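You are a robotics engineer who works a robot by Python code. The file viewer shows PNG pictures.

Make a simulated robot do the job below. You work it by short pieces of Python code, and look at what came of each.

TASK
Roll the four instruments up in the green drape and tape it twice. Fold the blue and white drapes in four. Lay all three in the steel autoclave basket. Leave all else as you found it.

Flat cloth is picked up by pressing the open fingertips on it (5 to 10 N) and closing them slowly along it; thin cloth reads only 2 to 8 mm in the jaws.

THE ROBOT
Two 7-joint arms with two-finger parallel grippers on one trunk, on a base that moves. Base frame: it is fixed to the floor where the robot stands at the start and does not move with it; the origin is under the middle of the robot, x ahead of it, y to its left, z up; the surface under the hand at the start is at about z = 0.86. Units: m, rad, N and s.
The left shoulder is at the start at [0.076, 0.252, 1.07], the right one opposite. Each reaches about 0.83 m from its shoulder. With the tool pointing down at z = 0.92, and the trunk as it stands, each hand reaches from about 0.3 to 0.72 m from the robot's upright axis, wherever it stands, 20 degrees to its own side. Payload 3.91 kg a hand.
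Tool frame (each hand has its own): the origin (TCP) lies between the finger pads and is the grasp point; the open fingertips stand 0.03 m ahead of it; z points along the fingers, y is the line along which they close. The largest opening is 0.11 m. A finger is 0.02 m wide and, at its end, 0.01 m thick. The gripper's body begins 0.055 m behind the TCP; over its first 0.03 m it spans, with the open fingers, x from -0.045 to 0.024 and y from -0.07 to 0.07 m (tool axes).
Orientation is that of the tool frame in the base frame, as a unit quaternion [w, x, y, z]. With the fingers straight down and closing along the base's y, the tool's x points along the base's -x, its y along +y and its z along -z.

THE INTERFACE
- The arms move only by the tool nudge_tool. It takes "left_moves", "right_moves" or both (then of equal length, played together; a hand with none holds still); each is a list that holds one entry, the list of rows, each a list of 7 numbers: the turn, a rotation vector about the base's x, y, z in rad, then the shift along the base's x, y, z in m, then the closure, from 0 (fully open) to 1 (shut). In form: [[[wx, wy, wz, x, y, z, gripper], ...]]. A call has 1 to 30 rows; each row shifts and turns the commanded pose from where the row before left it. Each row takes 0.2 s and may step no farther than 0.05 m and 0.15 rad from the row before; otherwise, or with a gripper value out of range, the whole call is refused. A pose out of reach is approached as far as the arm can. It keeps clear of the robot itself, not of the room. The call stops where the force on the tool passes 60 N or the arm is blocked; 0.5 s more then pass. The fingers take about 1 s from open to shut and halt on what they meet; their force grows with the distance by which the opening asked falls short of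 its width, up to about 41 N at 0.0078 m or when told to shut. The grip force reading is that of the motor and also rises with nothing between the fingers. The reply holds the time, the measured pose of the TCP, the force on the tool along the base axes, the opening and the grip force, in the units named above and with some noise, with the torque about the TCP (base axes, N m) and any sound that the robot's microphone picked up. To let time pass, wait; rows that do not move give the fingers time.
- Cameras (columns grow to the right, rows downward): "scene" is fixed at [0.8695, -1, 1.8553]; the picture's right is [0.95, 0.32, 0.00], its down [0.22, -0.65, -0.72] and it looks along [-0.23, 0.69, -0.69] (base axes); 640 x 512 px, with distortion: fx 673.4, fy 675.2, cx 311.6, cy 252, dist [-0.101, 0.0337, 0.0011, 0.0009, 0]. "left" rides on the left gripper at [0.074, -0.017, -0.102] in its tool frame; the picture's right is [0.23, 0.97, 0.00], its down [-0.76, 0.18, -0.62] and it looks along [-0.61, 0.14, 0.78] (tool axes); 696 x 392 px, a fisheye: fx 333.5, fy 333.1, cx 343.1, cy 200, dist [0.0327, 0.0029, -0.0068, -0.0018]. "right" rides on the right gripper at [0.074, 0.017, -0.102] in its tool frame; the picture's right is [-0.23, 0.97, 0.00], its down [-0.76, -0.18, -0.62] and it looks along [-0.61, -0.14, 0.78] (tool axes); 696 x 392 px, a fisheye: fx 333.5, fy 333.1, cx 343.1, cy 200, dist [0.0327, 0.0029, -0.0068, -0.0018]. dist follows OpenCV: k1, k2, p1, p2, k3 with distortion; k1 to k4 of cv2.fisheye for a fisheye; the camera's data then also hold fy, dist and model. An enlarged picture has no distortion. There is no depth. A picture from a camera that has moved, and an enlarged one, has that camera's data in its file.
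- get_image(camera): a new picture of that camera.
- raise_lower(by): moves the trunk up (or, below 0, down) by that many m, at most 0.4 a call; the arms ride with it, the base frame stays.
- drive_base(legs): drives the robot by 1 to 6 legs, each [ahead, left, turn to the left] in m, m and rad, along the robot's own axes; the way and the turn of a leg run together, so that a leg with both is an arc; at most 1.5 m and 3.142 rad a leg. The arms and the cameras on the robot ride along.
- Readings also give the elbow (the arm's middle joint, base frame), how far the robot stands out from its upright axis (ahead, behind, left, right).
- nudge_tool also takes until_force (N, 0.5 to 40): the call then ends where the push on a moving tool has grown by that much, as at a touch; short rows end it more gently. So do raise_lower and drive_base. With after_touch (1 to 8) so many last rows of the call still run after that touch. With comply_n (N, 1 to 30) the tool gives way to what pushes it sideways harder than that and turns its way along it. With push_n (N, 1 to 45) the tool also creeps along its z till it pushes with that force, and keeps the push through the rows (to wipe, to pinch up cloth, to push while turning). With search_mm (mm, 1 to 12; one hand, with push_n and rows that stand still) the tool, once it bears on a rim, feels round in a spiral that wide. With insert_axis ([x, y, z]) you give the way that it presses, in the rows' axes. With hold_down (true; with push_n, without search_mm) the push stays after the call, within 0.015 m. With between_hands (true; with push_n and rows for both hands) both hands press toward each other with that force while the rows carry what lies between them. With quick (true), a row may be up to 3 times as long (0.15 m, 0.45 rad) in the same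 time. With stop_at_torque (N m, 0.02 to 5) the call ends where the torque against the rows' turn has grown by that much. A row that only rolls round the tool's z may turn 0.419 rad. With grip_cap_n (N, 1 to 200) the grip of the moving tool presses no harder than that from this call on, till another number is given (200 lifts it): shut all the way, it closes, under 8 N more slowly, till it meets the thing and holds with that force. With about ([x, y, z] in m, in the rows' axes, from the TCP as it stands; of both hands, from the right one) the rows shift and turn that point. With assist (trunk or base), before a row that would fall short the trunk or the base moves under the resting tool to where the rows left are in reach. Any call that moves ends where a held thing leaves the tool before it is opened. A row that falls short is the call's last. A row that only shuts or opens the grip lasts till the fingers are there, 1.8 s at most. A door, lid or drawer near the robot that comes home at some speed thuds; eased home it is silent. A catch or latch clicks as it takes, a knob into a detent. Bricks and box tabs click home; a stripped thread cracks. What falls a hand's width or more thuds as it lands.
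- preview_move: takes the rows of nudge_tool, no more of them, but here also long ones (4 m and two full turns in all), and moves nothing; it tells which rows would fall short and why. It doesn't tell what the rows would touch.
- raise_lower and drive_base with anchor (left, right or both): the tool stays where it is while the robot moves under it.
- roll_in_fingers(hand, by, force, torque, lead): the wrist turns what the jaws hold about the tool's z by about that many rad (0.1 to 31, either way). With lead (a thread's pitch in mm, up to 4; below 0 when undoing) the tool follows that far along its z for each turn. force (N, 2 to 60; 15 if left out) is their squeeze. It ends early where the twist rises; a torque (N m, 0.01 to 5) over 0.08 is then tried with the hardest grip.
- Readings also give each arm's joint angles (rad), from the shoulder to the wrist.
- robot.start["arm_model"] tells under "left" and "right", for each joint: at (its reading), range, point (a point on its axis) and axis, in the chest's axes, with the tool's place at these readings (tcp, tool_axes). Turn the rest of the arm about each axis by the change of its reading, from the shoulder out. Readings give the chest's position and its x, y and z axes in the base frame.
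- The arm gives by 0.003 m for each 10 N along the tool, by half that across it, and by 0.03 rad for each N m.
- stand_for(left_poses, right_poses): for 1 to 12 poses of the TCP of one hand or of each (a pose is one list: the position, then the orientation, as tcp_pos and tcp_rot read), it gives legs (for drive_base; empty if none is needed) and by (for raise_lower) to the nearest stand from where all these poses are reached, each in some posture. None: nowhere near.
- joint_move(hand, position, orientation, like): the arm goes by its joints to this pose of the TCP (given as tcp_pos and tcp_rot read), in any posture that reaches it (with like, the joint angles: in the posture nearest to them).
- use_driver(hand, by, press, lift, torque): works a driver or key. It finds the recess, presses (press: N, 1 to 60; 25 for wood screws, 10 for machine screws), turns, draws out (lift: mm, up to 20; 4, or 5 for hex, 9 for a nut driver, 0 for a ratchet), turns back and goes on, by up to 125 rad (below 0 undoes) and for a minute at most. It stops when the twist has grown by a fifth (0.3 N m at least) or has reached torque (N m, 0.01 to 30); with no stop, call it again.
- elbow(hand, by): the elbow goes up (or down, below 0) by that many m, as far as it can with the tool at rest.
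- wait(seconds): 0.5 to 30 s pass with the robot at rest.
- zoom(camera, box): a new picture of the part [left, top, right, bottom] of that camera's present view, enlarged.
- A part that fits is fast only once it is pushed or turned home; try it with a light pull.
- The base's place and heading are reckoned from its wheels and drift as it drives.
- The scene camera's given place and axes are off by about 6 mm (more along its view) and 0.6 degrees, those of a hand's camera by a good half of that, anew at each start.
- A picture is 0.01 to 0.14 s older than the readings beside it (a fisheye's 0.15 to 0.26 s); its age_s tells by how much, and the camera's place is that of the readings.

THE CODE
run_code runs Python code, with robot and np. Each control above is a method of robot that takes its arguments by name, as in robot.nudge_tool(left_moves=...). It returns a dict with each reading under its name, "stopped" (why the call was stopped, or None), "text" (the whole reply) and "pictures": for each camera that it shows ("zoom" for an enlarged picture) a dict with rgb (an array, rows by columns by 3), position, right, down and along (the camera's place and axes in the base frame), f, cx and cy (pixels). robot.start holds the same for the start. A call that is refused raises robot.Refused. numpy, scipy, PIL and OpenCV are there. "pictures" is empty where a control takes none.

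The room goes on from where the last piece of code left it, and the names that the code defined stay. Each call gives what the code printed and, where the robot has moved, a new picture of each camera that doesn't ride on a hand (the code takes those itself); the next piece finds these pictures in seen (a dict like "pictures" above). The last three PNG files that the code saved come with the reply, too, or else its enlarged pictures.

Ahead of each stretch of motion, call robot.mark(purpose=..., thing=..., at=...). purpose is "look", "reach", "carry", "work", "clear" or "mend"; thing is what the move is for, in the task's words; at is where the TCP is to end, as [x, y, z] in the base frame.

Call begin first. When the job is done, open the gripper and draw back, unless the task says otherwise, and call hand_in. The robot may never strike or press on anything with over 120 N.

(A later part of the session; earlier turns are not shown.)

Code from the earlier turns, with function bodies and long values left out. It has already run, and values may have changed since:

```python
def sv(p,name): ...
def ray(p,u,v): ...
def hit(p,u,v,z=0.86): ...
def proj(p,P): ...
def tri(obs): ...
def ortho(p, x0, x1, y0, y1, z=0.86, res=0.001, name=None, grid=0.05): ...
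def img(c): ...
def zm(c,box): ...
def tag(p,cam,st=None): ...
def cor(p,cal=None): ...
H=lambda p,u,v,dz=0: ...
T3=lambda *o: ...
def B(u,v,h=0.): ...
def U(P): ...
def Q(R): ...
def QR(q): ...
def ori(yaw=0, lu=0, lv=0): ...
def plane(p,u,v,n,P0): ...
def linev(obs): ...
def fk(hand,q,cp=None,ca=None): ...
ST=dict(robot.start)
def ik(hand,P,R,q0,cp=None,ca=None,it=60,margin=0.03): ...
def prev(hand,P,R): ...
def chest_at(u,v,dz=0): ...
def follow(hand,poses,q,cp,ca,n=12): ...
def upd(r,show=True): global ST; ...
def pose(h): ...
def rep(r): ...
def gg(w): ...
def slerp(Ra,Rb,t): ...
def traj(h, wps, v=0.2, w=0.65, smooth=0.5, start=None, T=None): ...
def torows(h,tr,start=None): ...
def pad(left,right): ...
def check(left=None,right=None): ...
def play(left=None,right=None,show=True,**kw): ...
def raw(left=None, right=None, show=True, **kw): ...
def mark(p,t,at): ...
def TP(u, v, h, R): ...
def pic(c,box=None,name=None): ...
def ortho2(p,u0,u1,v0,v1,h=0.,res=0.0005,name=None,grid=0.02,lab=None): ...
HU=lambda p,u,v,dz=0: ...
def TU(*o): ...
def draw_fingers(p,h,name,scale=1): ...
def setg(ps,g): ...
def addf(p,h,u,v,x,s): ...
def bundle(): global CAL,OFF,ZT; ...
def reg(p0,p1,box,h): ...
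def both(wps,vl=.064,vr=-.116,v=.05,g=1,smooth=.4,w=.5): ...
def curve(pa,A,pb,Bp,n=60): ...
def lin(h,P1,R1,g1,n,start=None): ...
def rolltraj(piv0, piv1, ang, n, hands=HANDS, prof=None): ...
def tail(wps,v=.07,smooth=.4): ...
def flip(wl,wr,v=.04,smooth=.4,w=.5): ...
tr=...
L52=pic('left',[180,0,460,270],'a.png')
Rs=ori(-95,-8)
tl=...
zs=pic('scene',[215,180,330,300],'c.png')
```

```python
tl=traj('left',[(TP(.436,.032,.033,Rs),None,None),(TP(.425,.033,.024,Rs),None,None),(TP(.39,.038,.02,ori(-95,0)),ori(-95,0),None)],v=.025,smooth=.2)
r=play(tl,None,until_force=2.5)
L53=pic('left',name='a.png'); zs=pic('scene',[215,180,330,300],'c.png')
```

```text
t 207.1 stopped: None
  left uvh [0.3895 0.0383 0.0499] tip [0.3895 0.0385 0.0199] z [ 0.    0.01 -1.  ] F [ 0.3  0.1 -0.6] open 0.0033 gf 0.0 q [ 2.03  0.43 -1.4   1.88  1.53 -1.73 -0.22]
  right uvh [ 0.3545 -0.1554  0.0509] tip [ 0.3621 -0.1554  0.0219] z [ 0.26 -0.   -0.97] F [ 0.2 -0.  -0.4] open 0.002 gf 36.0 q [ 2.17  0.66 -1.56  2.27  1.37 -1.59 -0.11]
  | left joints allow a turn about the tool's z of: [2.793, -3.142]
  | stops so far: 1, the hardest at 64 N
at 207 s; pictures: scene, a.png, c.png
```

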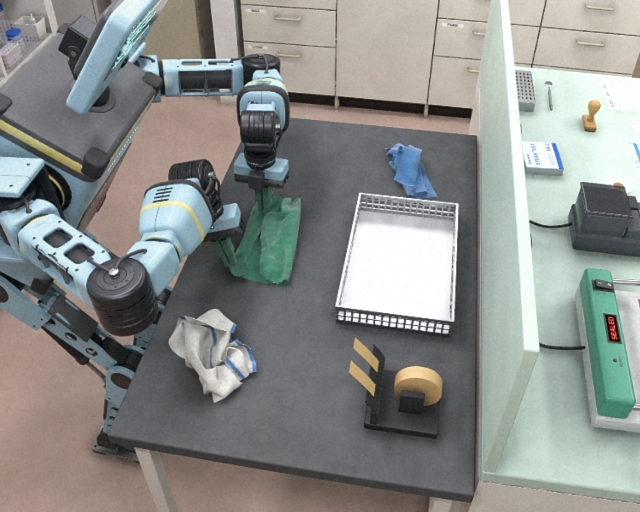

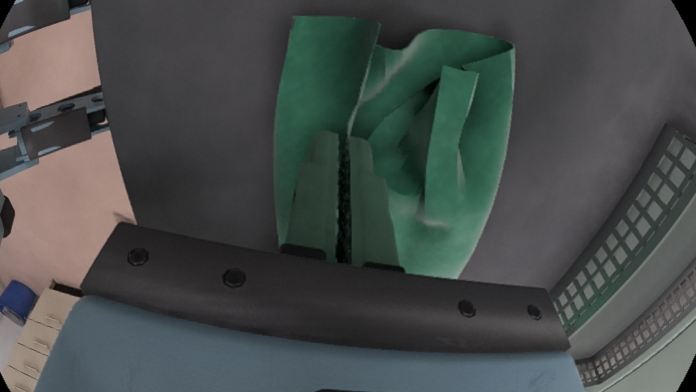

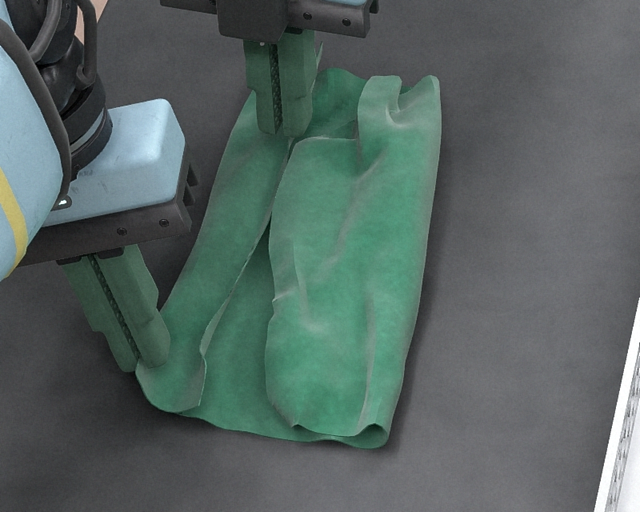

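```python
a=pic('left',[260,0,530,270],'a.png'); b=pic('scene',[235,180,310,250],'b.png')
ortho2(zs,.32,.54,-.2,.14,h=0.012,res=0.0004,name='c.png',grid=.02);
```

```text
at 207 s; pictures: a.png, b.png, c.png
```

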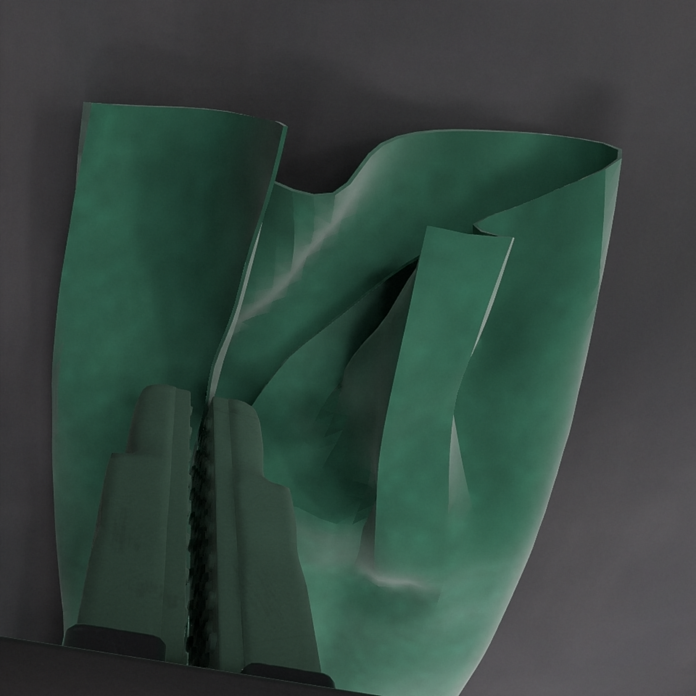

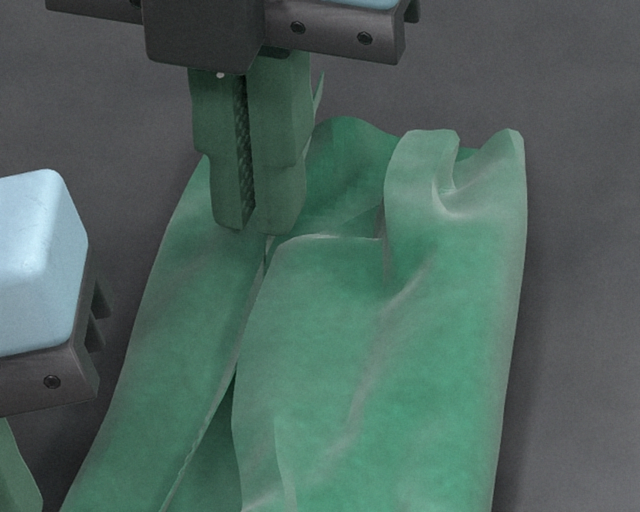

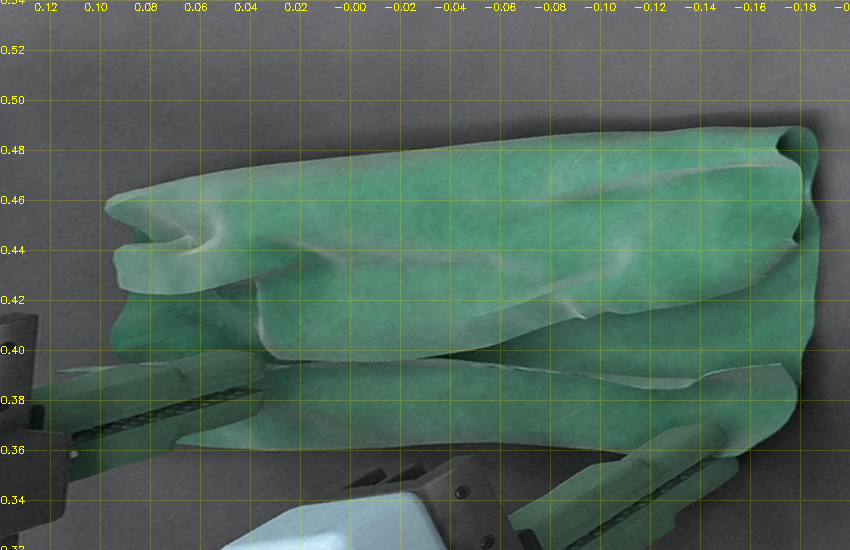

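```python
Rp=ori(-90,-8)
tl=traj('left',[(TP(.391,.045,.04,Rp),Rp,None,.06),(TP(.396,.058,.04,Rp),None,gg(.026),.06)],smooth=.3)
r=play(tl,None)
a=pic('left',[230,10,470,250]); draw_fingers(a,'left','a.png'); b=pic('scene',[235,180,310,250],'b.png')
```

```text
t 208.5 stopped: None
  left uvh [0.401  0.058  0.0701] tip [0.3968 0.0578 0.0404] z [-0.14 -0.01 -0.99] F [ 0.4  0.2 -0.7] open 0.0255 gf 0.0 q [ 2.05  0.46 -1.36  1.77  1.68 -1.79 -0.24]
  right uvh [ 0.3546 -0.1554  0.0507] tip [ 0.3622 -0.1554  0.0217] z [ 0.26 -0.   -0.97] F [ 0.3 -0.2 -0.2] open 0.002 gf 35.3 q [ 2.16  0.66 -1.56  2.27  1.36 -1.59 -0.11]
  | left joints allow a turn about the tool's z of: [2.618, -3.316]
  | stops so far: 1, the hardest at 64 N
at 209 s; pictures: scene, a.png, b.png
```

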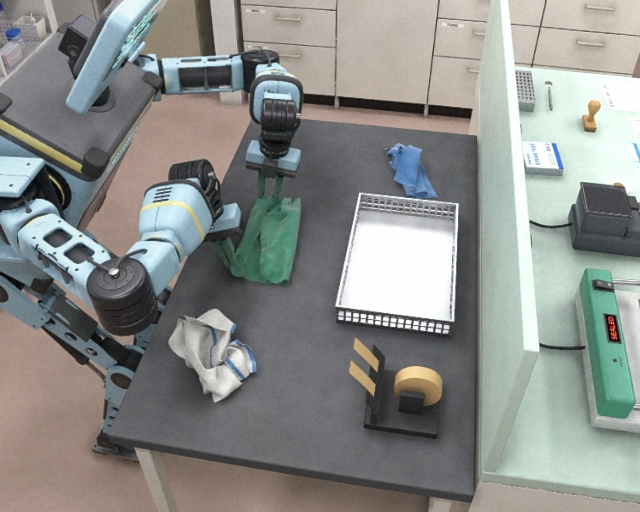

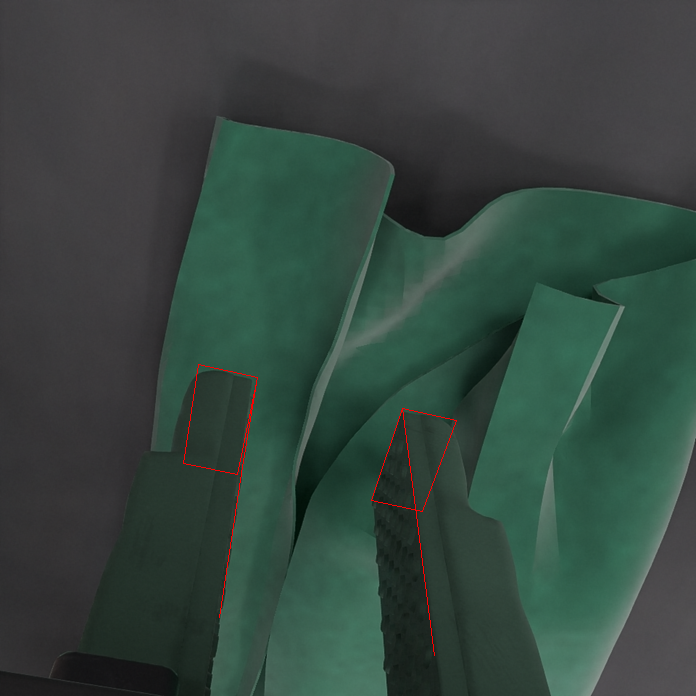

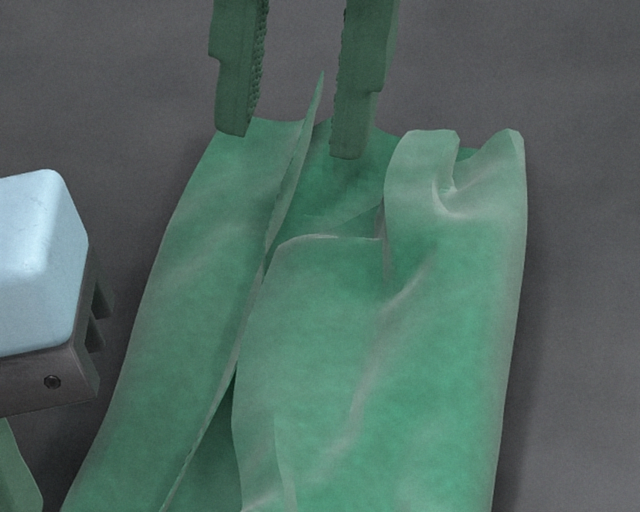

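```python
print(TU((a,395,172),(b,322,72)))
curve(b,[(318,110),(305,155),(288,205),(268,258)],a,[(395,172),(380,230),(355,290),(335,350),(310,400),(295,470),(294,540),(275,620)])
```

```text
(array([0.3965, 0.1008, 0.0254]), array([0.0008, 0.0008]))
(318, 110) [375. 243.] [0.397  0.0877 0.0202] err 0.0001
(305, 155) [351. 302.] [0.3955 0.0736 0.0128] err 0.0000
(288, 205) [325. 371.] [0.3937 0.0553 0.0068] err 0.0000
(268, 258) [298. 456.] [0.3926 0.0316 0.0043] err 0.0000
(268, 258) [295. 505.] [0.3949 0.0232 0.0116] err 0.0000
(268, 258) [293. 546.] [0.397  0.0161 0.0177] err 0.0001
at 209 s; pictures: none, as the robot has not moved
```

```python
Rp=ori(-92,-3)
tl=traj('left',[(TP(.396,.076,.03,Rp),Rp,gg(.022),.04),(TP(.396,.077,.009,Rp),None,None,.025)],smooth=.25)
mark('mend','green roll (open the free end)',tl[-1][0])
r=play(tl,None,until_force=2.5)
r=raw(left=[[0,0,0,0,0,0,1]]*2)
a=pic('left',[230,10,470,250],'a.png'); b=pic('scene',[235,180,310,250],'b.png')
```

```text
t 211.1 stopped: None
  left uvh [0.3975 0.0768 0.0386] tip [0.3958 0.0768 0.0087] z [-0.05 -0.   -1.  ] F [ 0.   0.1 -0.4] open 0.0196 gf 0.1 q [ 2.    0.53 -1.39  1.88  1.56 -1.73 -0.27]
  right uvh [ 0.3545 -0.1554  0.0508] tip [ 0.3621 -0.1554  0.0218] z [ 0.26 -0.   -0.97] F [ 0.   0.  -0.2] open 0.002 gf 35.5 q [ 2.16  0.66 -1.56  2.27  1.36 -1.59 -0.11]
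  | left joints allow a turn about the tool's z of: [2.618, -3.316]
  | stops so far: 1, the hardest at 64 N
t 216.5 stopped: None
  left uvh [0.3975 0.0768 0.0388] tip [0.3958 0.0768 0.0089] z [-0.05 -0.   -1.  ] F [ 0.1 -0.  -0.4] open 0.0018 gf 13.9 q [ 2.    0.53 -1.39  1.88  1.56 -1.73 -0.27]
  right uvh [ 0.3545 -0.1554  0.0508] tip [ 0.3621 -0.1554  0.0218] z [ 0.26 -0.   -0.97] F [ 0.1  0.1 -0.2] open 0.002 gf 35.6 q [ 2.16  0.66 -1.56  2.27  1.36 -1.59 -0.11]
  | left joints allow a turn about the tool's z of: [2.618, -3.316]
  | stops so far: 1, the hardest at 64 N
at 217 s; pictures: scene, a.png, b.png
```

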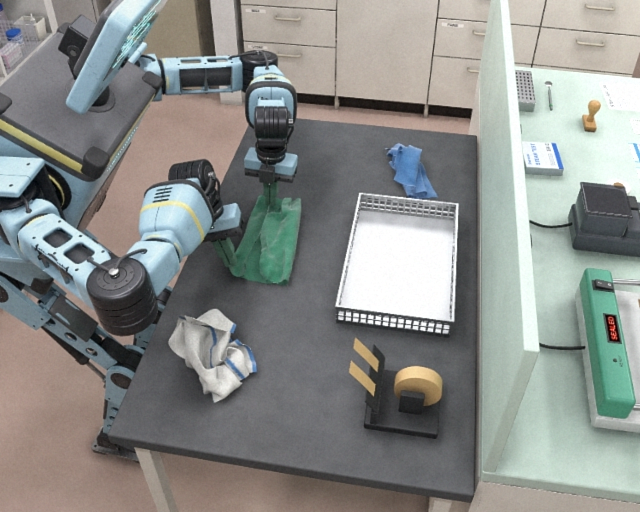

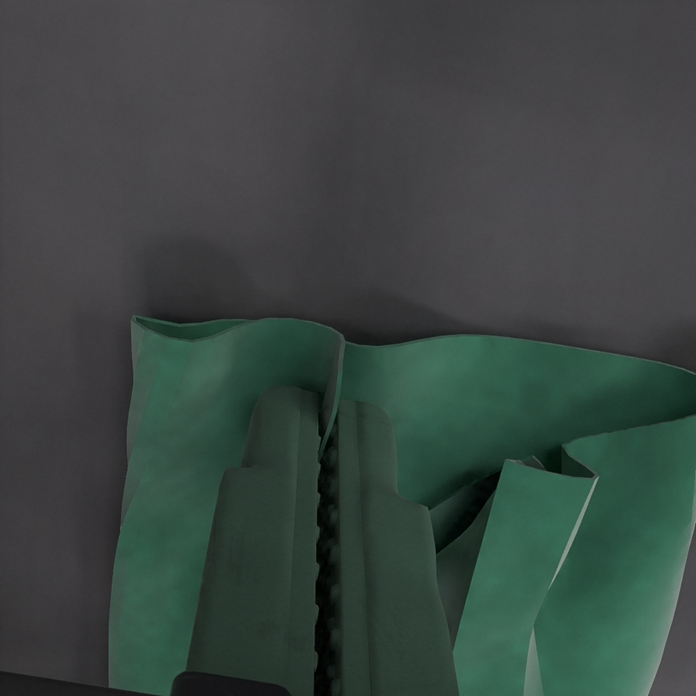

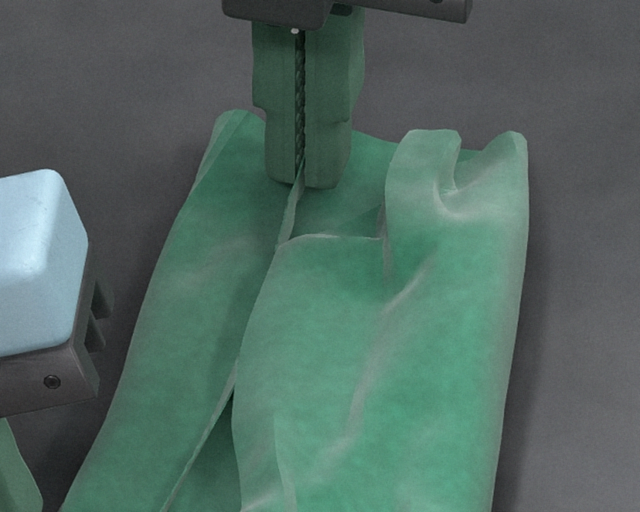

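```python
Rl=ori(-92,14); Rr=ori(92,0)
tl=traj('left',[(TP(.385,.077,.024,Rp),None,1),(TP(.35,.076,.024,ori(-92,10)),ori(-92,10),1),(TP(.322,.076,.009,Rl),Rl,1)],v=.045,smooth=.3)
tr=traj('right',[(TP(.357,-.157,.011,Rr),Rr,1)],v=.02,smooth=.3,T=len(tl)*.2)
print(check(tl,tr))
mark('mend','green roll (lay the free end flat)',tl[-1][0])
r=play(tl,tr)
a=pic('right',[200,0,480,260],'a.png'); zs=pic('scene',[205,180,320,300],'c.png')
```

```text
every row is in reach
t 219.4 stopped: None
  left uvh [0.3145 0.0765 0.038 ] tip [0.3218 0.0765 0.0089] z [ 0.24 -0.   -0.97] F [ 0.2 -0.1 -0.6] open 0.0018 gf 14.2 q [ 2.02  0.59 -1.45  2.36  1.32 -1.72  0.14]
  right uvh [ 0.3574 -0.1563  0.0415] tip [ 0.3574 -0.1563  0.0115] z [ 0.  0. -1.] F [ 0.4  0.4 -0.1] open 0.002 gf 36.3 q [ 2.12  0.64 -1.52  2.1   1.6  -1.61 -0.15]
  | left joints allow a turn about the tool's z of: [3.142, -2.967]
  | right joints allow a turn about the tool's z of: [3.142, -2.793]
  | stops so far: 1, the hardest at 64 N
at 220 s; pictures: scene, a.png, c.png
```

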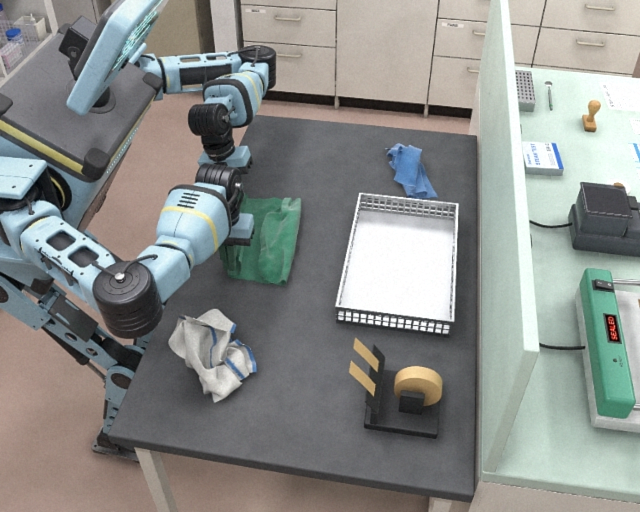

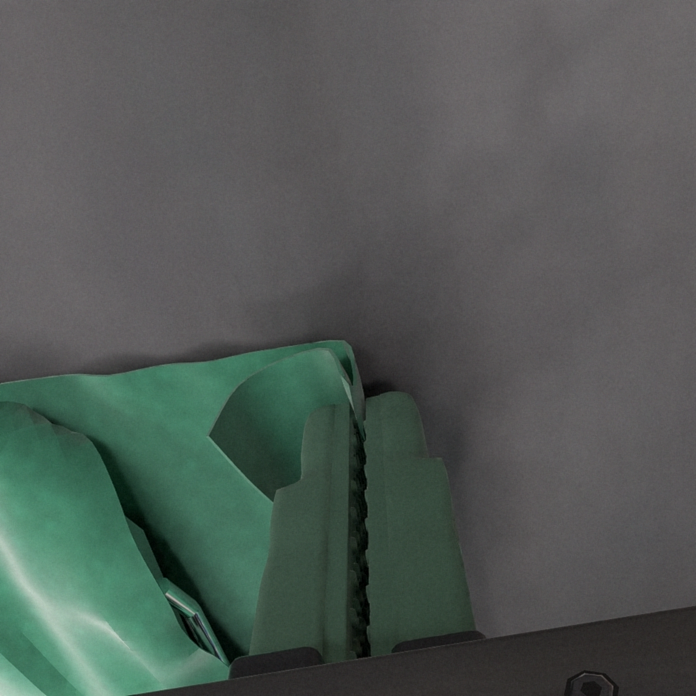

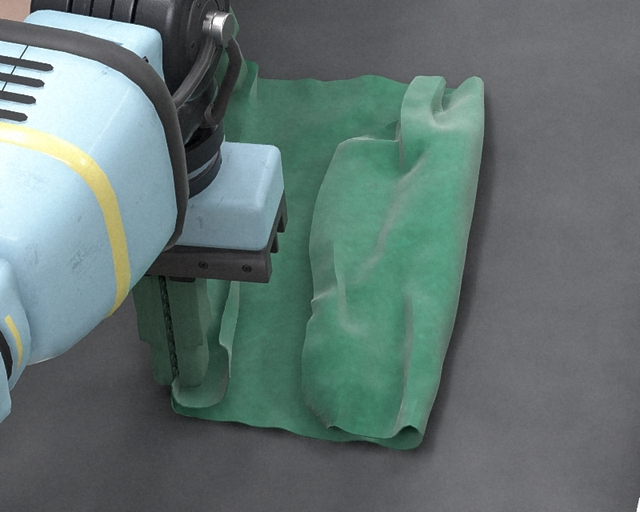

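```python
P,R=pose('right')
tr=[(P+[0,0,.0005],R,gg(.014)),(P+[0,0,.001],R,gg(.014))]
tr+=traj('right',[(TP(.357,-.157,.04,Rr),None,None,.06),(TP(.362,-.138,.048,Rr),None,gg(.03),.06)],start=tr[-1],smooth=.3)
mark('mend','green roll (regrip the free end)',tr[-1][0])
r=play(None,tr)
a=pic('right',[200,0,480,260],'a.png'); zs=pic('scene',[205,220,305,300],'c.png')
```

```text
t 222.1 stopped: None
  left uvh [0.3145 0.0764 0.0379] tip [0.3217 0.0764 0.0088] z [ 0.24 -0.   -0.97] F [ 0.1 -0.1  0.1] open 0.0018 gf 13.9 q [ 2.02  0.59 -1.45  2.36  1.31 -1.72  0.14]
  right uvh [ 0.3623 -0.1389  0.0774] tip [ 0.3624 -0.1388  0.0474] z [ 0.  0. -1.] F [-0.2 -0.4 -0.2] open 0.0299 gf 0.1 q [ 2.18  0.58 -1.48  2.04  1.67 -1.65 -0.14]
  | right joints allow a turn about the tool's z of: [3.142, -2.793]
  | stops so far: 1, the hardest at 64 N
at 222 s; pictures: scene, a.png, c.png
```

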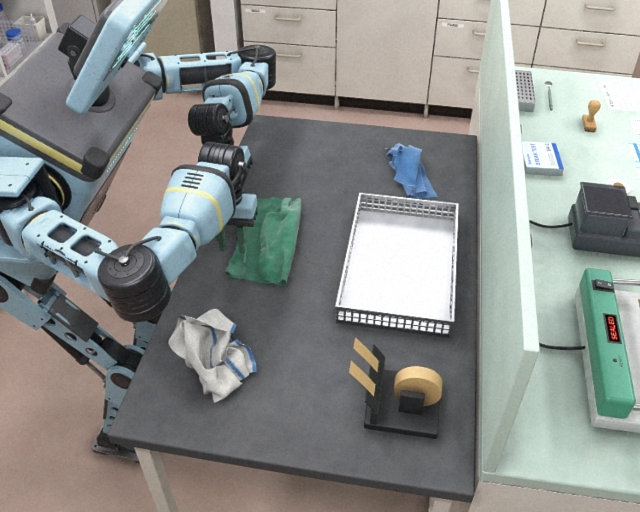

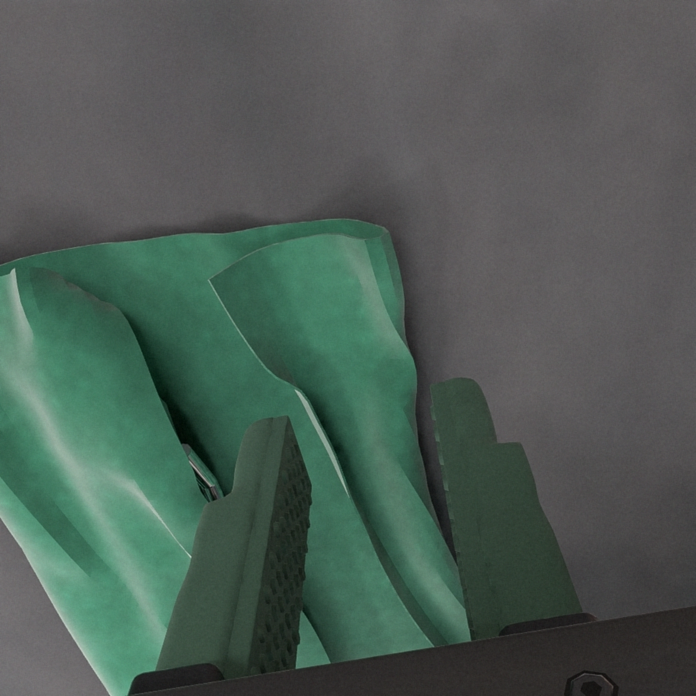

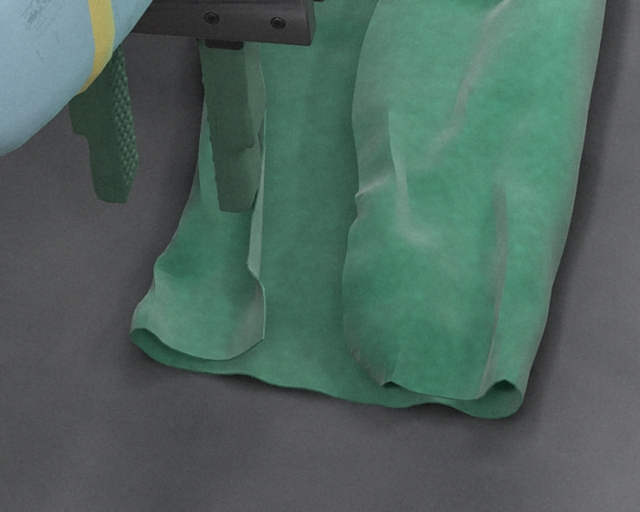

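```python
print('corner',TU((a,209,280),(zs,264,339)))
curve(zs,[(265,310),(260,281),(262,240),(264,180),(262,120)],a,[(209,280),(240,328),(272,372),(300,390),(325,435),(348,492),(385,570),(430,640)])
print('fold',TU((a,388,232),(zs,132,335)))
```

```text
corner (array([ 0.397 , -0.1674,  0.0123]), array([0.0015, 0.0015]))
(265, 310) [260. 355.] [ 0.3917 -0.1436  0.0027] err 0.0001
(260, 281) [307. 403.] [ 0.384  -0.1229 -0.005 ] err 0.0002
(262, 240) [333. 454.] [ 0.3802 -0.105  -0.0035] err 0.0002
(264, 180) [362. 522.] [ 0.3755 -0.0816  0.0022] err 0.0001
(262, 120) [394. 583.] [ 0.3694 -0.0581  0.008 ] err 0.0001
fold (array([ 0.3529, -0.1695,  0.0097]), array([0.0011, 0.0011]))
at 222 s; pictures: none, as the robot has not moved
```

```python
Rr=ori(98,-3)
tr=traj('right',[(TP(.3805,-.136,.03,Rr),Rr,gg(.024),.05),(TP(.3805,-.136,.006,Rr),None,None,.025)],smooth=.25)
mark('mend','green roll (regrip the free end)',tr[-1][0])
r=play(None,tr,until_force=2.5)
a=pic('right',[230,30,450,250],'a.png')
r=raw(right=[[0,0,0,-.002,0,0,gg(.017)],[0,0,0,-.003,0,0,1],[0,0,0,-.001,0,0,1],[0,0,0,0,0,0,1]],grip_cap_n=200)
b=pic('right',[230,30,450,250],'b.png'); zs=pic('scene',[205,220,305,300],'c.png')
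```

```text
t 224.8 stopped: None
  left uvh [0.3145 0.0765 0.038 ] tip [0.3218 0.0765 0.0089] z [ 0.24 -0.   -0.97] F [ 0.3 -0.1 -0.1] open 0.0018 gf 14.4 q [ 2.02  0.59 -1.45  2.36  1.31 -1.72  0.14]
  right uvh [ 0.3816 -0.136   0.0361] tip [ 0.38   -0.1361  0.0062] z [-0.05 -0.   -1.  ] F [-0.2 -0.4  0. ] open 0.024 gf 0.0 q [ 2.1   0.55 -1.52  1.94  1.62 -1.62 -0.32]
  | right joints allow a turn about the tool's z of: [3.316, -2.618]
  | stops so far: 1, the hardest at 64 N
t 225.8 stopped: None
  left uvh [0.3145 0.0765 0.038 ] tip [0.3218 0.0765 0.0089] z [ 0.24 -0.   -0.97] F [ 0.1 -0.  -0.2] open 0.0018 gf 14.1 q [ 2.02  0.59 -1.45  2.36  1.31 -1.72  0.14]
  right uvh [ 0.3757 -0.1355  0.0364] tip [ 0.3741 -0.1355  0.0065] z [-0.05 -0.   -1.  ] F [ 0.1 -0.5  0.1] open 0.0013 gf 41.2 q [ 2.1   0.56 -1.52  1.96  1.62 -1.63 -0.3 ]
  | right joints allow a turn about the tool's z of: [3.316, -2.618]
  | stops so far: 1, the hardest at 64 N
at 226 s; pictures: scene, a.png, b.png, c.png
```

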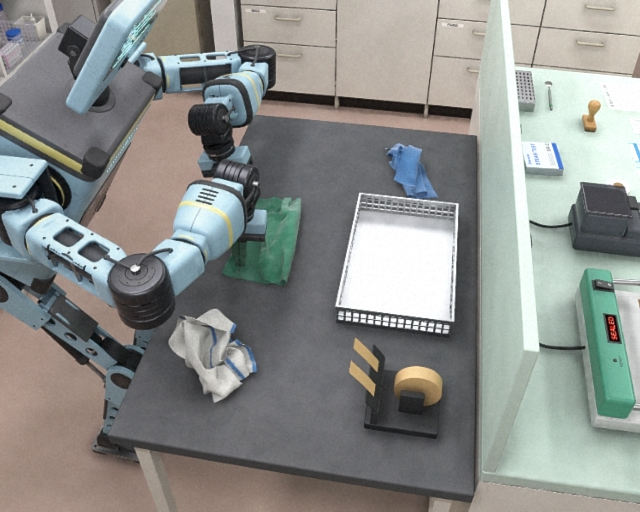

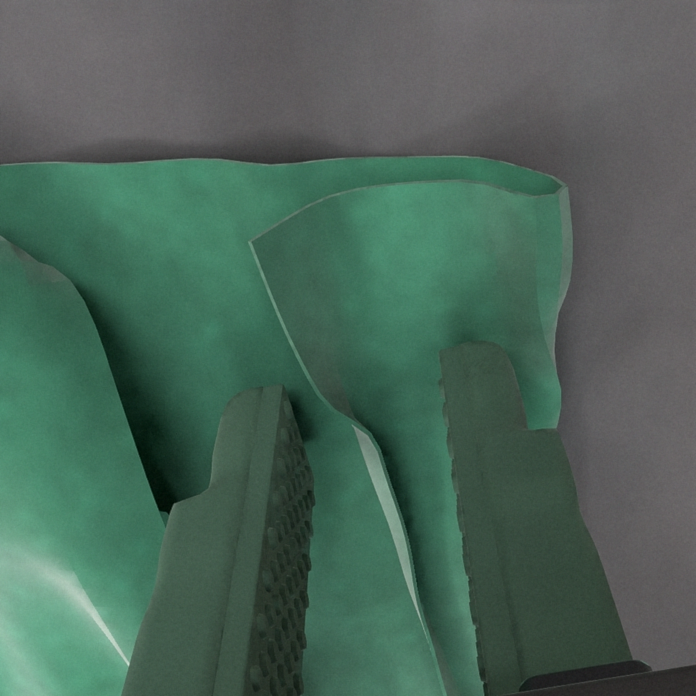

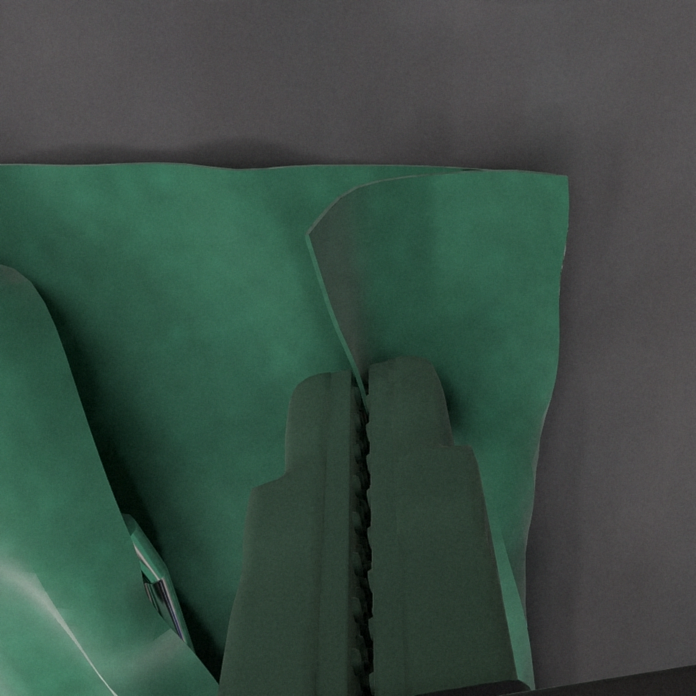

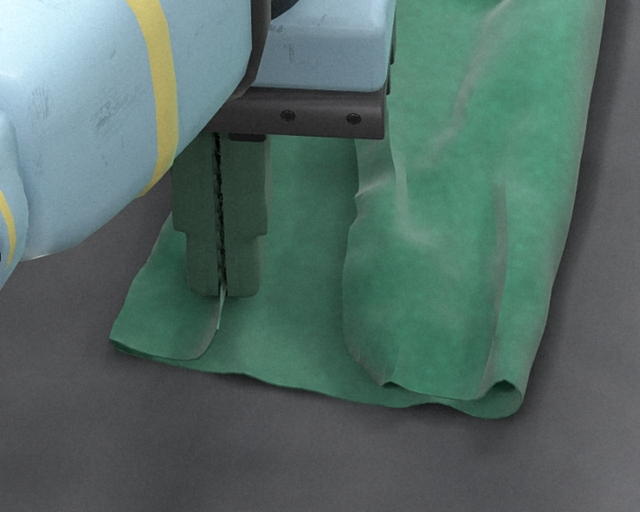

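```python
def two(wl,wr,yl=-88,yr=92,v=.06,smooth=.4,w=.5,g=1):
    tl=traj('left',[(TP(u,vv,z,ori(yl,l)),ori(yl,l),g) for u,vv,z,l in wl],v=v,smooth=smooth,w=w)
    tr=traj('right',[(TP(u,vv,z,ori(yr,l)),ori(yr,l),g) for u,vv,z,l in wr],v=v,smooth=smooth,w=w,T=len(tl)*.2)
    if len(tr)>len(tl): tl=traj('left',[(TP(u,vv,z,ori(yl,l)),ori(yl,l),g) for u,vv,z,l in wl],v=v,smooth=smooth,w=w,T=len(tr)*.2)
    return tl,tr
tl,tr=two([(.34,.076,.048,10),(.385,.075,.088,3),(.425,.075,.098,-3)],[(.355,-.137,.045,5),(.385,-.138,.088,3),(.43,-.138,.098,-3)])
print(check(tl,tr))
mark('work','green drape (wrap the free end over)',tl[-1][0])
play(tl,tr)
L54=pic('left',name='a.png'); R54=pic('right',name='b.png'); zs=pic('scene',[225,185,340,300],'c.png')
```

```text
every row is in reach
t 229.2 stopped: None
  left uvh [0.427  0.0747 0.1277] tip [0.4254 0.0748 0.0978] z [-0.05  0.   -1.  ] F [ 0.2 -0.1 -0.5] open 0.0018 gf 14.4 q [ 2.24  0.48 -1.43  1.71  1.75 -1.77 -0.28]
  right uvh [ 0.4314 -0.1376  0.1272] tip [ 0.4298 -0.1375  0.0973] z [-0.05  0.   -1.  ] F [ 0.  -0.4 -0.3] open 0.0013 gf 41.2 q [ 2.24  0.49 -1.43  1.7   1.75 -1.76 -0.37]
  | left joints allow a turn about the tool's z of: [2.618, -3.316]
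  | right joints allow a turn about the tool's z of: [3.665, -2.618]
  | stops so far: 1, the hardest at 64 N
at 231 s; pictures: scene, a.png, b.png, c.png
```

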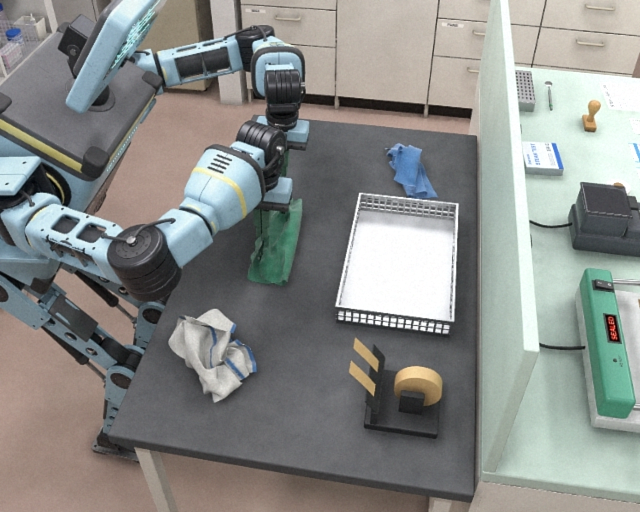

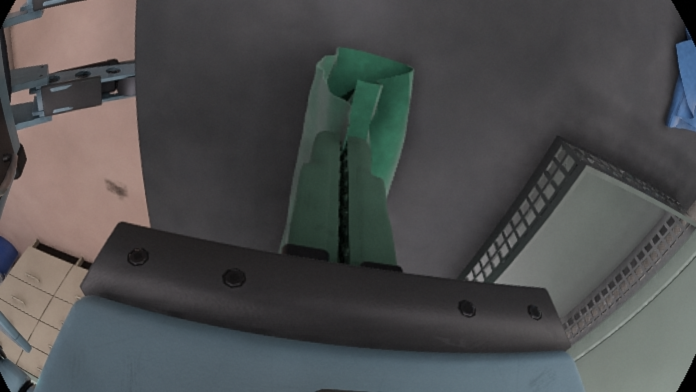

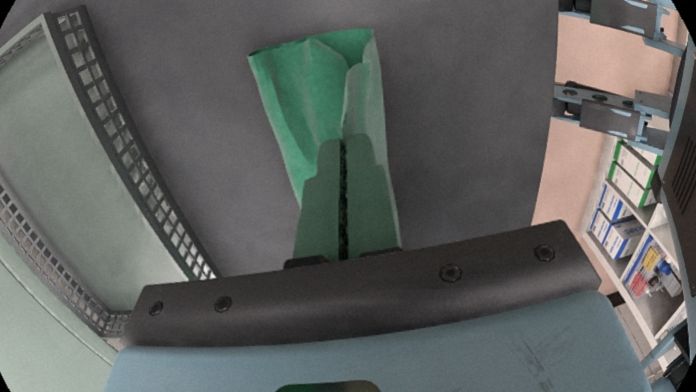

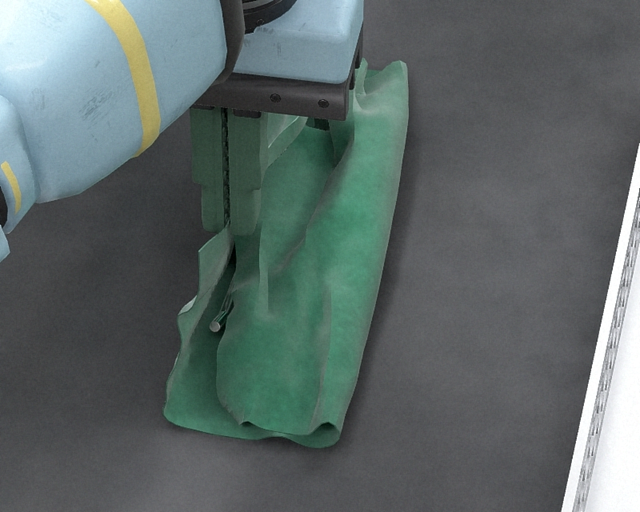

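```python
import inspect
ps=pic('scene',[225,185,340,300],'s.png'); pl=pic('left',None,'l.png'); pr=pic('right',None,'r.png')
print(ST.keys())
for h in('left','right'):
    P,R=pose(h); print(h,U(P+R[:,2]*.03))
```

```text
dict_keys(['stopped', 'text', 'time_s', 'left_tcp_pos', 'left_tcp_rot', 'left_ft_force', 'left_ft_torque', 'left_opening', 'left_grasp_force', 'left_joint angles', 'left_elbow', 'right_tcp_pos', 'right_tcp_rot', 'right_ft_force', 'right_ft_torque', 'right_opening', 'right_grasp_force', 'right_joint angles', 'right_elbow', 'trunk travel left (down, up)', 'robot x, y, heading', 'stands out', 'chest position', 'chest axes', 'pictures', 'arm_model', "left joints allow a turn about the tool's z of", "right joints allow a turn about the tool's z of", 'stopped in row 5 (left hand)', 'left_mean force', 'right_mean force', 'a touch in row 6; it went on from row 8', 'stops so far', 'stopped in row 6 (left hand)', 'stopped in row 8 (left hand)', 'stopped in row 4 (left hand)'])
left [0.4254 0.0748 0.0978]
right [ 0.4298 -0.1375  0.0973]
at 231 s; pictures: s.png, l.png, r.png
```

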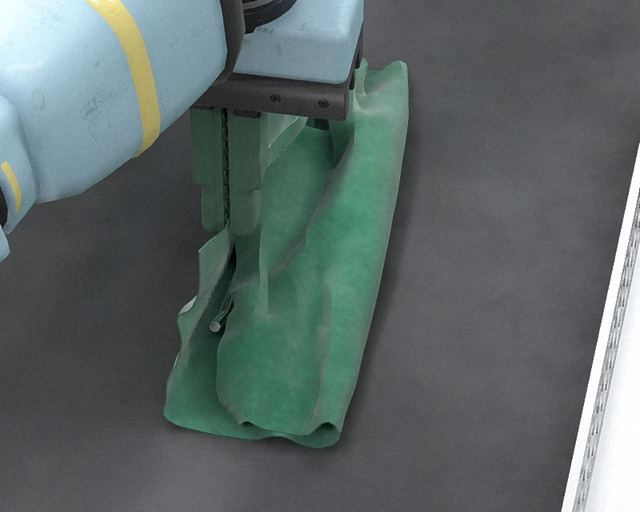

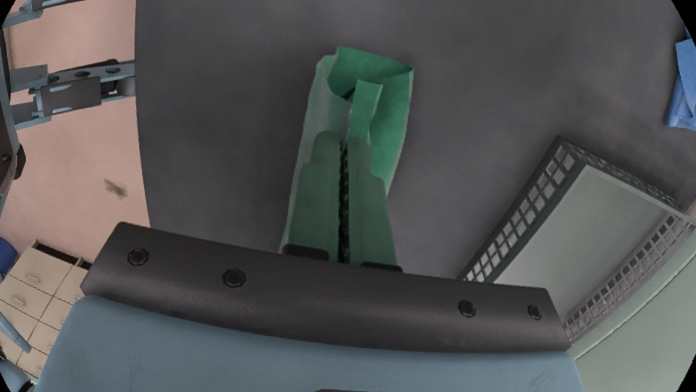

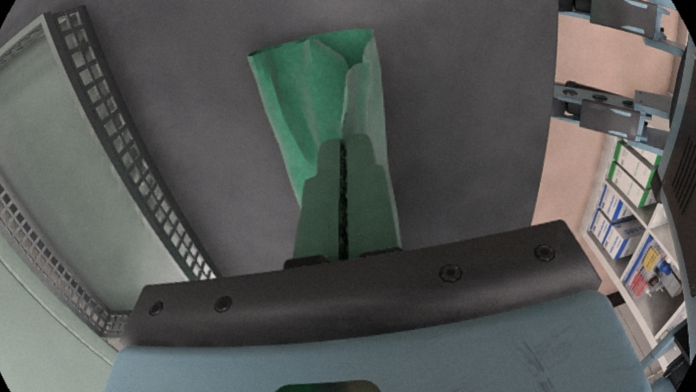

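```python
tl,tr=two([(.465,.077,.086,-3),(.500,.078,.060,-3)],[(.470,-.140,.086,-3),(.507,-.141,.060,-3)],v=.05)
print(check(tl,tr))
mark('work','green drape',tl[-1][0])
r=play(tl,tr)
ps=pic('scene',[225,185,340,300],'s.png'); pl=pic('left',None,'l.png'); pr=pic('right',None,'r.png')
```

```text
every row is in reach
t 233.8 stopped: None
  left uvh [0.5018 0.0784 0.09  ] tip [0.5002 0.0784 0.0601] z [-0.05 -0.   -1.  ] F [-0.1 -0.2 -1. ] open 0.0018 gf 14.2 q [ 2.17  0.39 -1.47  1.4   1.64 -1.72 -0.51]
  right uvh [ 0.5086 -0.1413  0.0902] tip [ 0.5072 -0.1414  0.0603] z [-0.05 -0.   -1.  ] F [-0.4 -0.2 -0.2] open 0.0013 gf 40.9 q [ 2.18  0.38 -1.49  1.37  1.65 -1.72 -0.61]
  | left joints allow a turn about the tool's z of: [2.443, -3.491]
  | right joints allow a turn about the tool's z of: [3.665, -2.269]
  | stops so far: 1, the hardest at 64 N
at 234 s; pictures: scene, s.png, l.png, r.png
```

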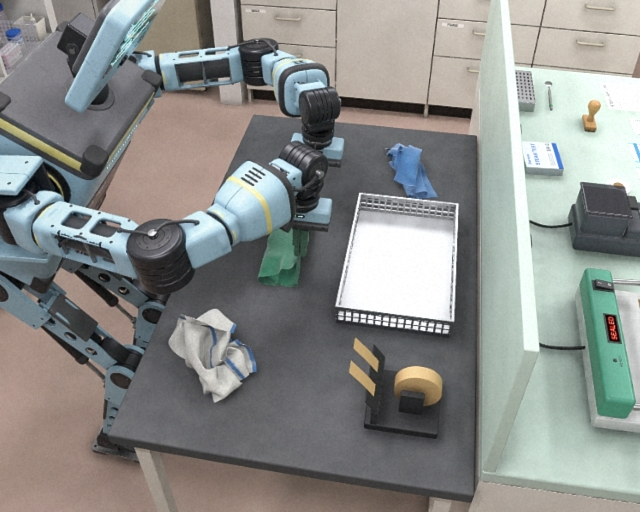

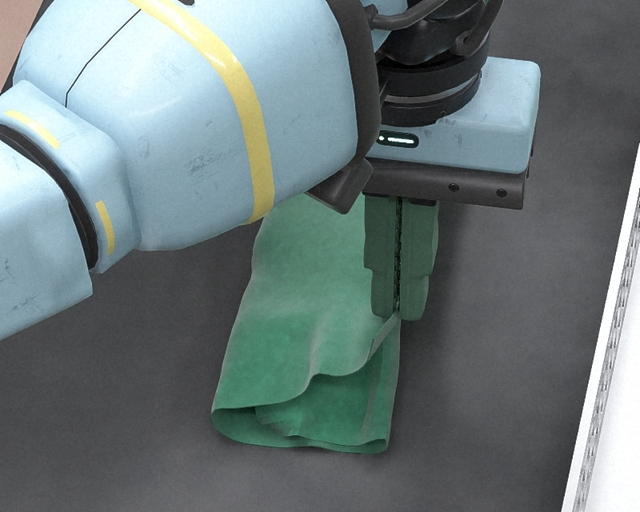

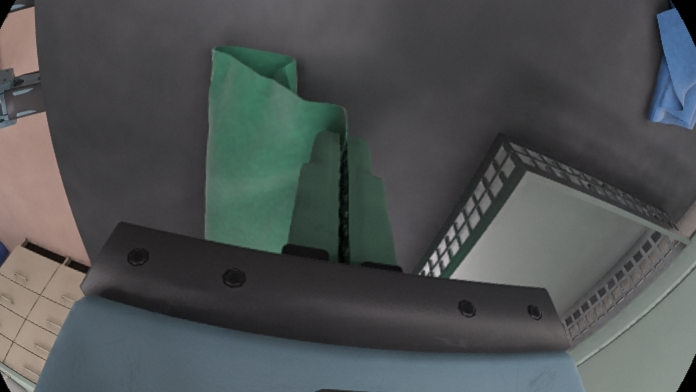

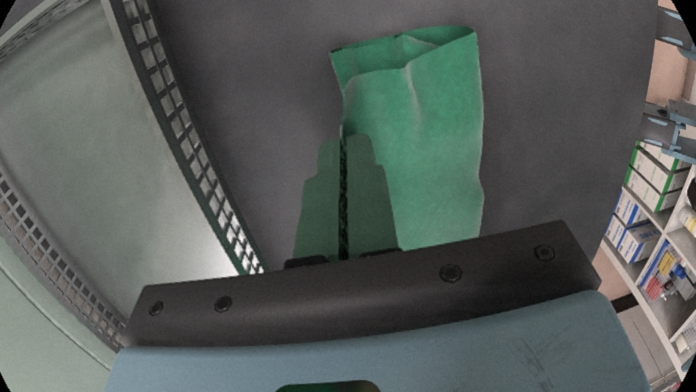

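```python
print('right end front fold',TU((ps,212,415),(pr,474,28)))
print('right end rear fold',TU((ps,388,447),(pr,331,54)))
for p in[(474,30),(483,100),(481,180),(483,225)]: print('R front',HU(pr,*p,.012))
for p in[(331,54),(337,85)]: print('R rear',HU(pr,*p,.008))
for p in[(213,48),(209,100),(206,170),(205,235)]: print('L front',HU(pl,*p,.012))
for p in[(296,58),(297,90)]: print('L rear',HU(pl,*p,.012))
p2=pic('scene',[250,250,315,302],'s.png')
```

```text
right end front fold (array([ 0.4278, -0.181 ,  0.0168]), array([0.0003, 0.0003]))
right end rear fold (array([ 0.5079, -0.176 ,  0.0041]), array([0.0009, 0.0009]))
R front [ 0.4263 -0.1789  0.012 ]
R front [ 0.4219 -0.1351  0.012 ]
R front [ 0.4216 -0.0743  0.012 ]
R front [ 0.4169 -0.0289  0.012 ]
R rear [ 0.507  -0.1772  0.008 ]
R rear [ 0.5075 -0.1586  0.008 ]
L front [0.4184 0.0972 0.012 ]
L front [0.419  0.0646 0.012 ]
L front [0.4194 0.0121 0.012 ]
L front [ 0.4186 -0.0535  0.012 ]
L rear [0.4662 0.1016 0.012 ]
L rear [0.4706 0.0835 0.012 ]
at 234 s; pictures: s.png
```

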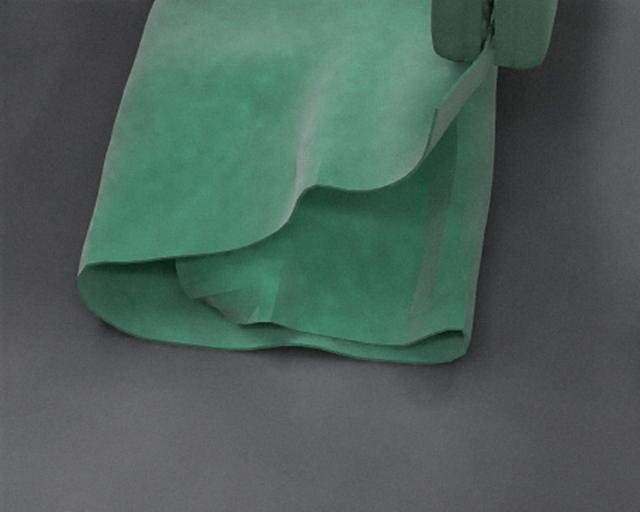

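```python
tl,tr=two([(.523,.078,.040,-3),(.524,.078,.013,-3)],[(.523,-.141,.038,-3),(.527,-.141,.012,-3)],v=.045)
print(check(tl,tr))
mark('work','green drape',tl[-1][0])
r=play(tl,tr)
ps=pic('scene',[240,200,345,305],'s.png'); pl=pic('left',None,'l.png'); pr=pic('right',None,'r.png')
```

```text
every row is in reach
t 236.4 stopped: None
  left uvh [0.5247 0.0772 0.0432] tip [0.5232 0.0771 0.0133] z [-0.05 -0.   -1.  ] F [-0.6 -0.4 -0.3] open 0.0018 gf 14.2 q [ 2.09  0.35 -1.49  1.29  1.57 -1.66 -0.6 ]
  right uvh [ 0.5291 -0.1412  0.0428] tip [ 0.5274 -0.1413  0.0129] z [-0.06 -0.   -1.  ] F [-0.6 -0.   0.3] open 0.0013 gf 40.8 q [ 2.1   0.34 -1.51  1.26  1.58 -1.66 -0.68]
  | left joints allow a turn about the tool's z of: [2.269, -3.491]
  | right joints allow a turn about the tool's z of: [3.665, -2.269]
  | stops so far: 1, the hardest at 64 N
at 237 s; pictures: scene, s.png, l.png, r.png
```

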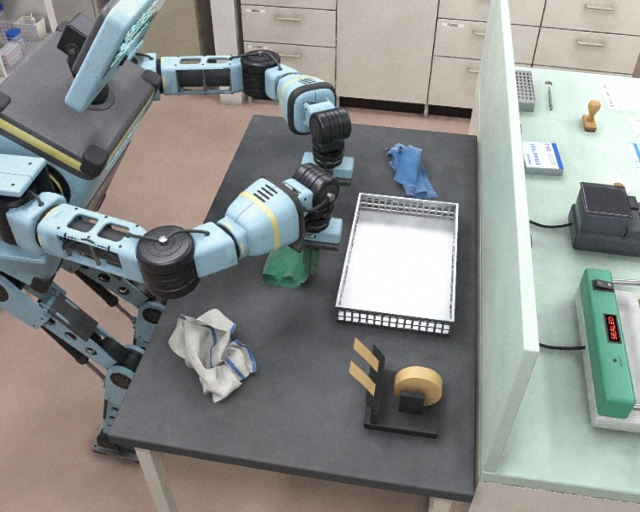

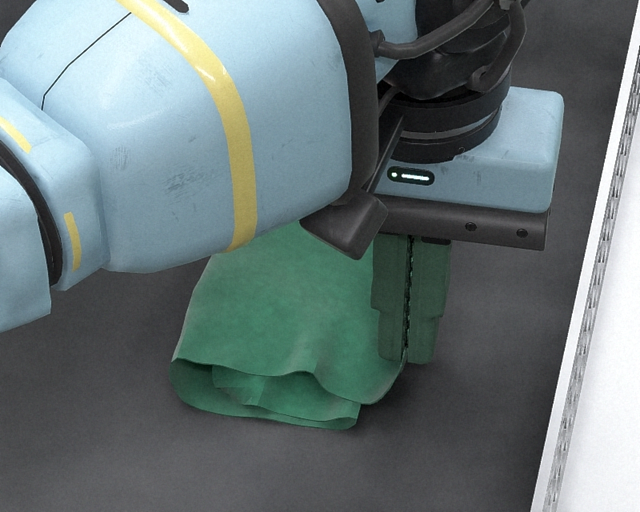

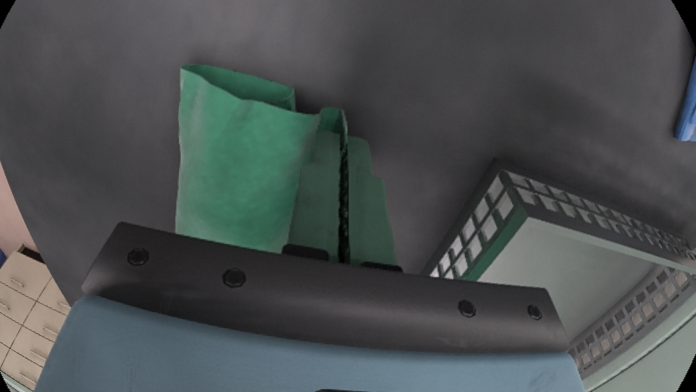

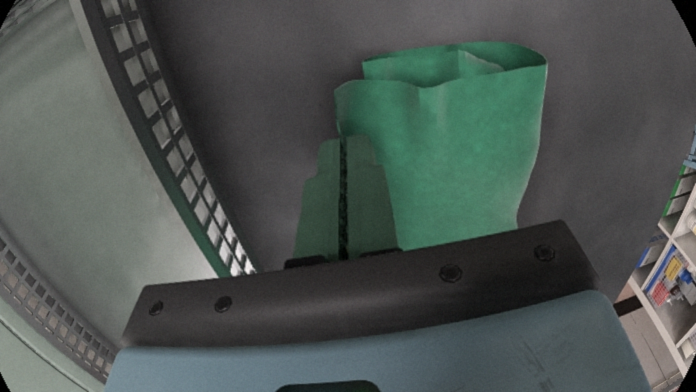

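```python
print('right end front fold',TU((ps,171,365),(pr,547,62)))
print('right end rear fold',TU((ps,357,422),(pr,363,63)))
for p in[(547,62),(541,130),(530,180),(518,218)]: print('R front',HU(pr,*p,.014))
for p in[(363,63),(365,78)]: print('R rear',HU(pr,*p,.006))
for p in[(181,68),(179,120),(181,160),(176,228)]: print('L front',HU(pl,*p,.014))
for p in[(293,90),(296,108)]: print('L rear',HU(pl,*p,.012),HU(pl,*p,.006))
a=pic('left',[150,40,400,260],'l.png'); b=pic('right',[310,20,570,240],'r.png'); p2=pic('scene',[255,250,325,306],'s.png')
```

```text
right end front fold (array([ 0.4344, -0.174 ,  0.0203]), array([0.0005, 0.0005]))
right end rear fold (array([ 0.5141, -0.1804,  0.0065]), array([0.0005, 0.0005]))
R front [ 0.4305 -0.172   0.014 ]
R front [ 0.4305 -0.1367  0.014 ]
R front [ 0.4331 -0.1062  0.014 ]
R front [ 0.4368 -0.079   0.014 ]
R rear [ 0.5135 -0.1804  0.006 ]
R rear [ 0.5139 -0.1736  0.006 ]
L front [0.4471 0.1008 0.014 ]
L front [0.4467 0.0751 0.014 ]
L front [0.4474 0.0527 0.014 ]
L front [0.4413 0.0017 0.014 ]
L rear [0.4972 0.1006 0.012 ] [0.4965 0.0983 0.006 ]
L rear [0.5    0.0929 0.012 ] [0.4994 0.0902 0.006 ]
at 237 s; pictures: l.png, r.png, s.png
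```

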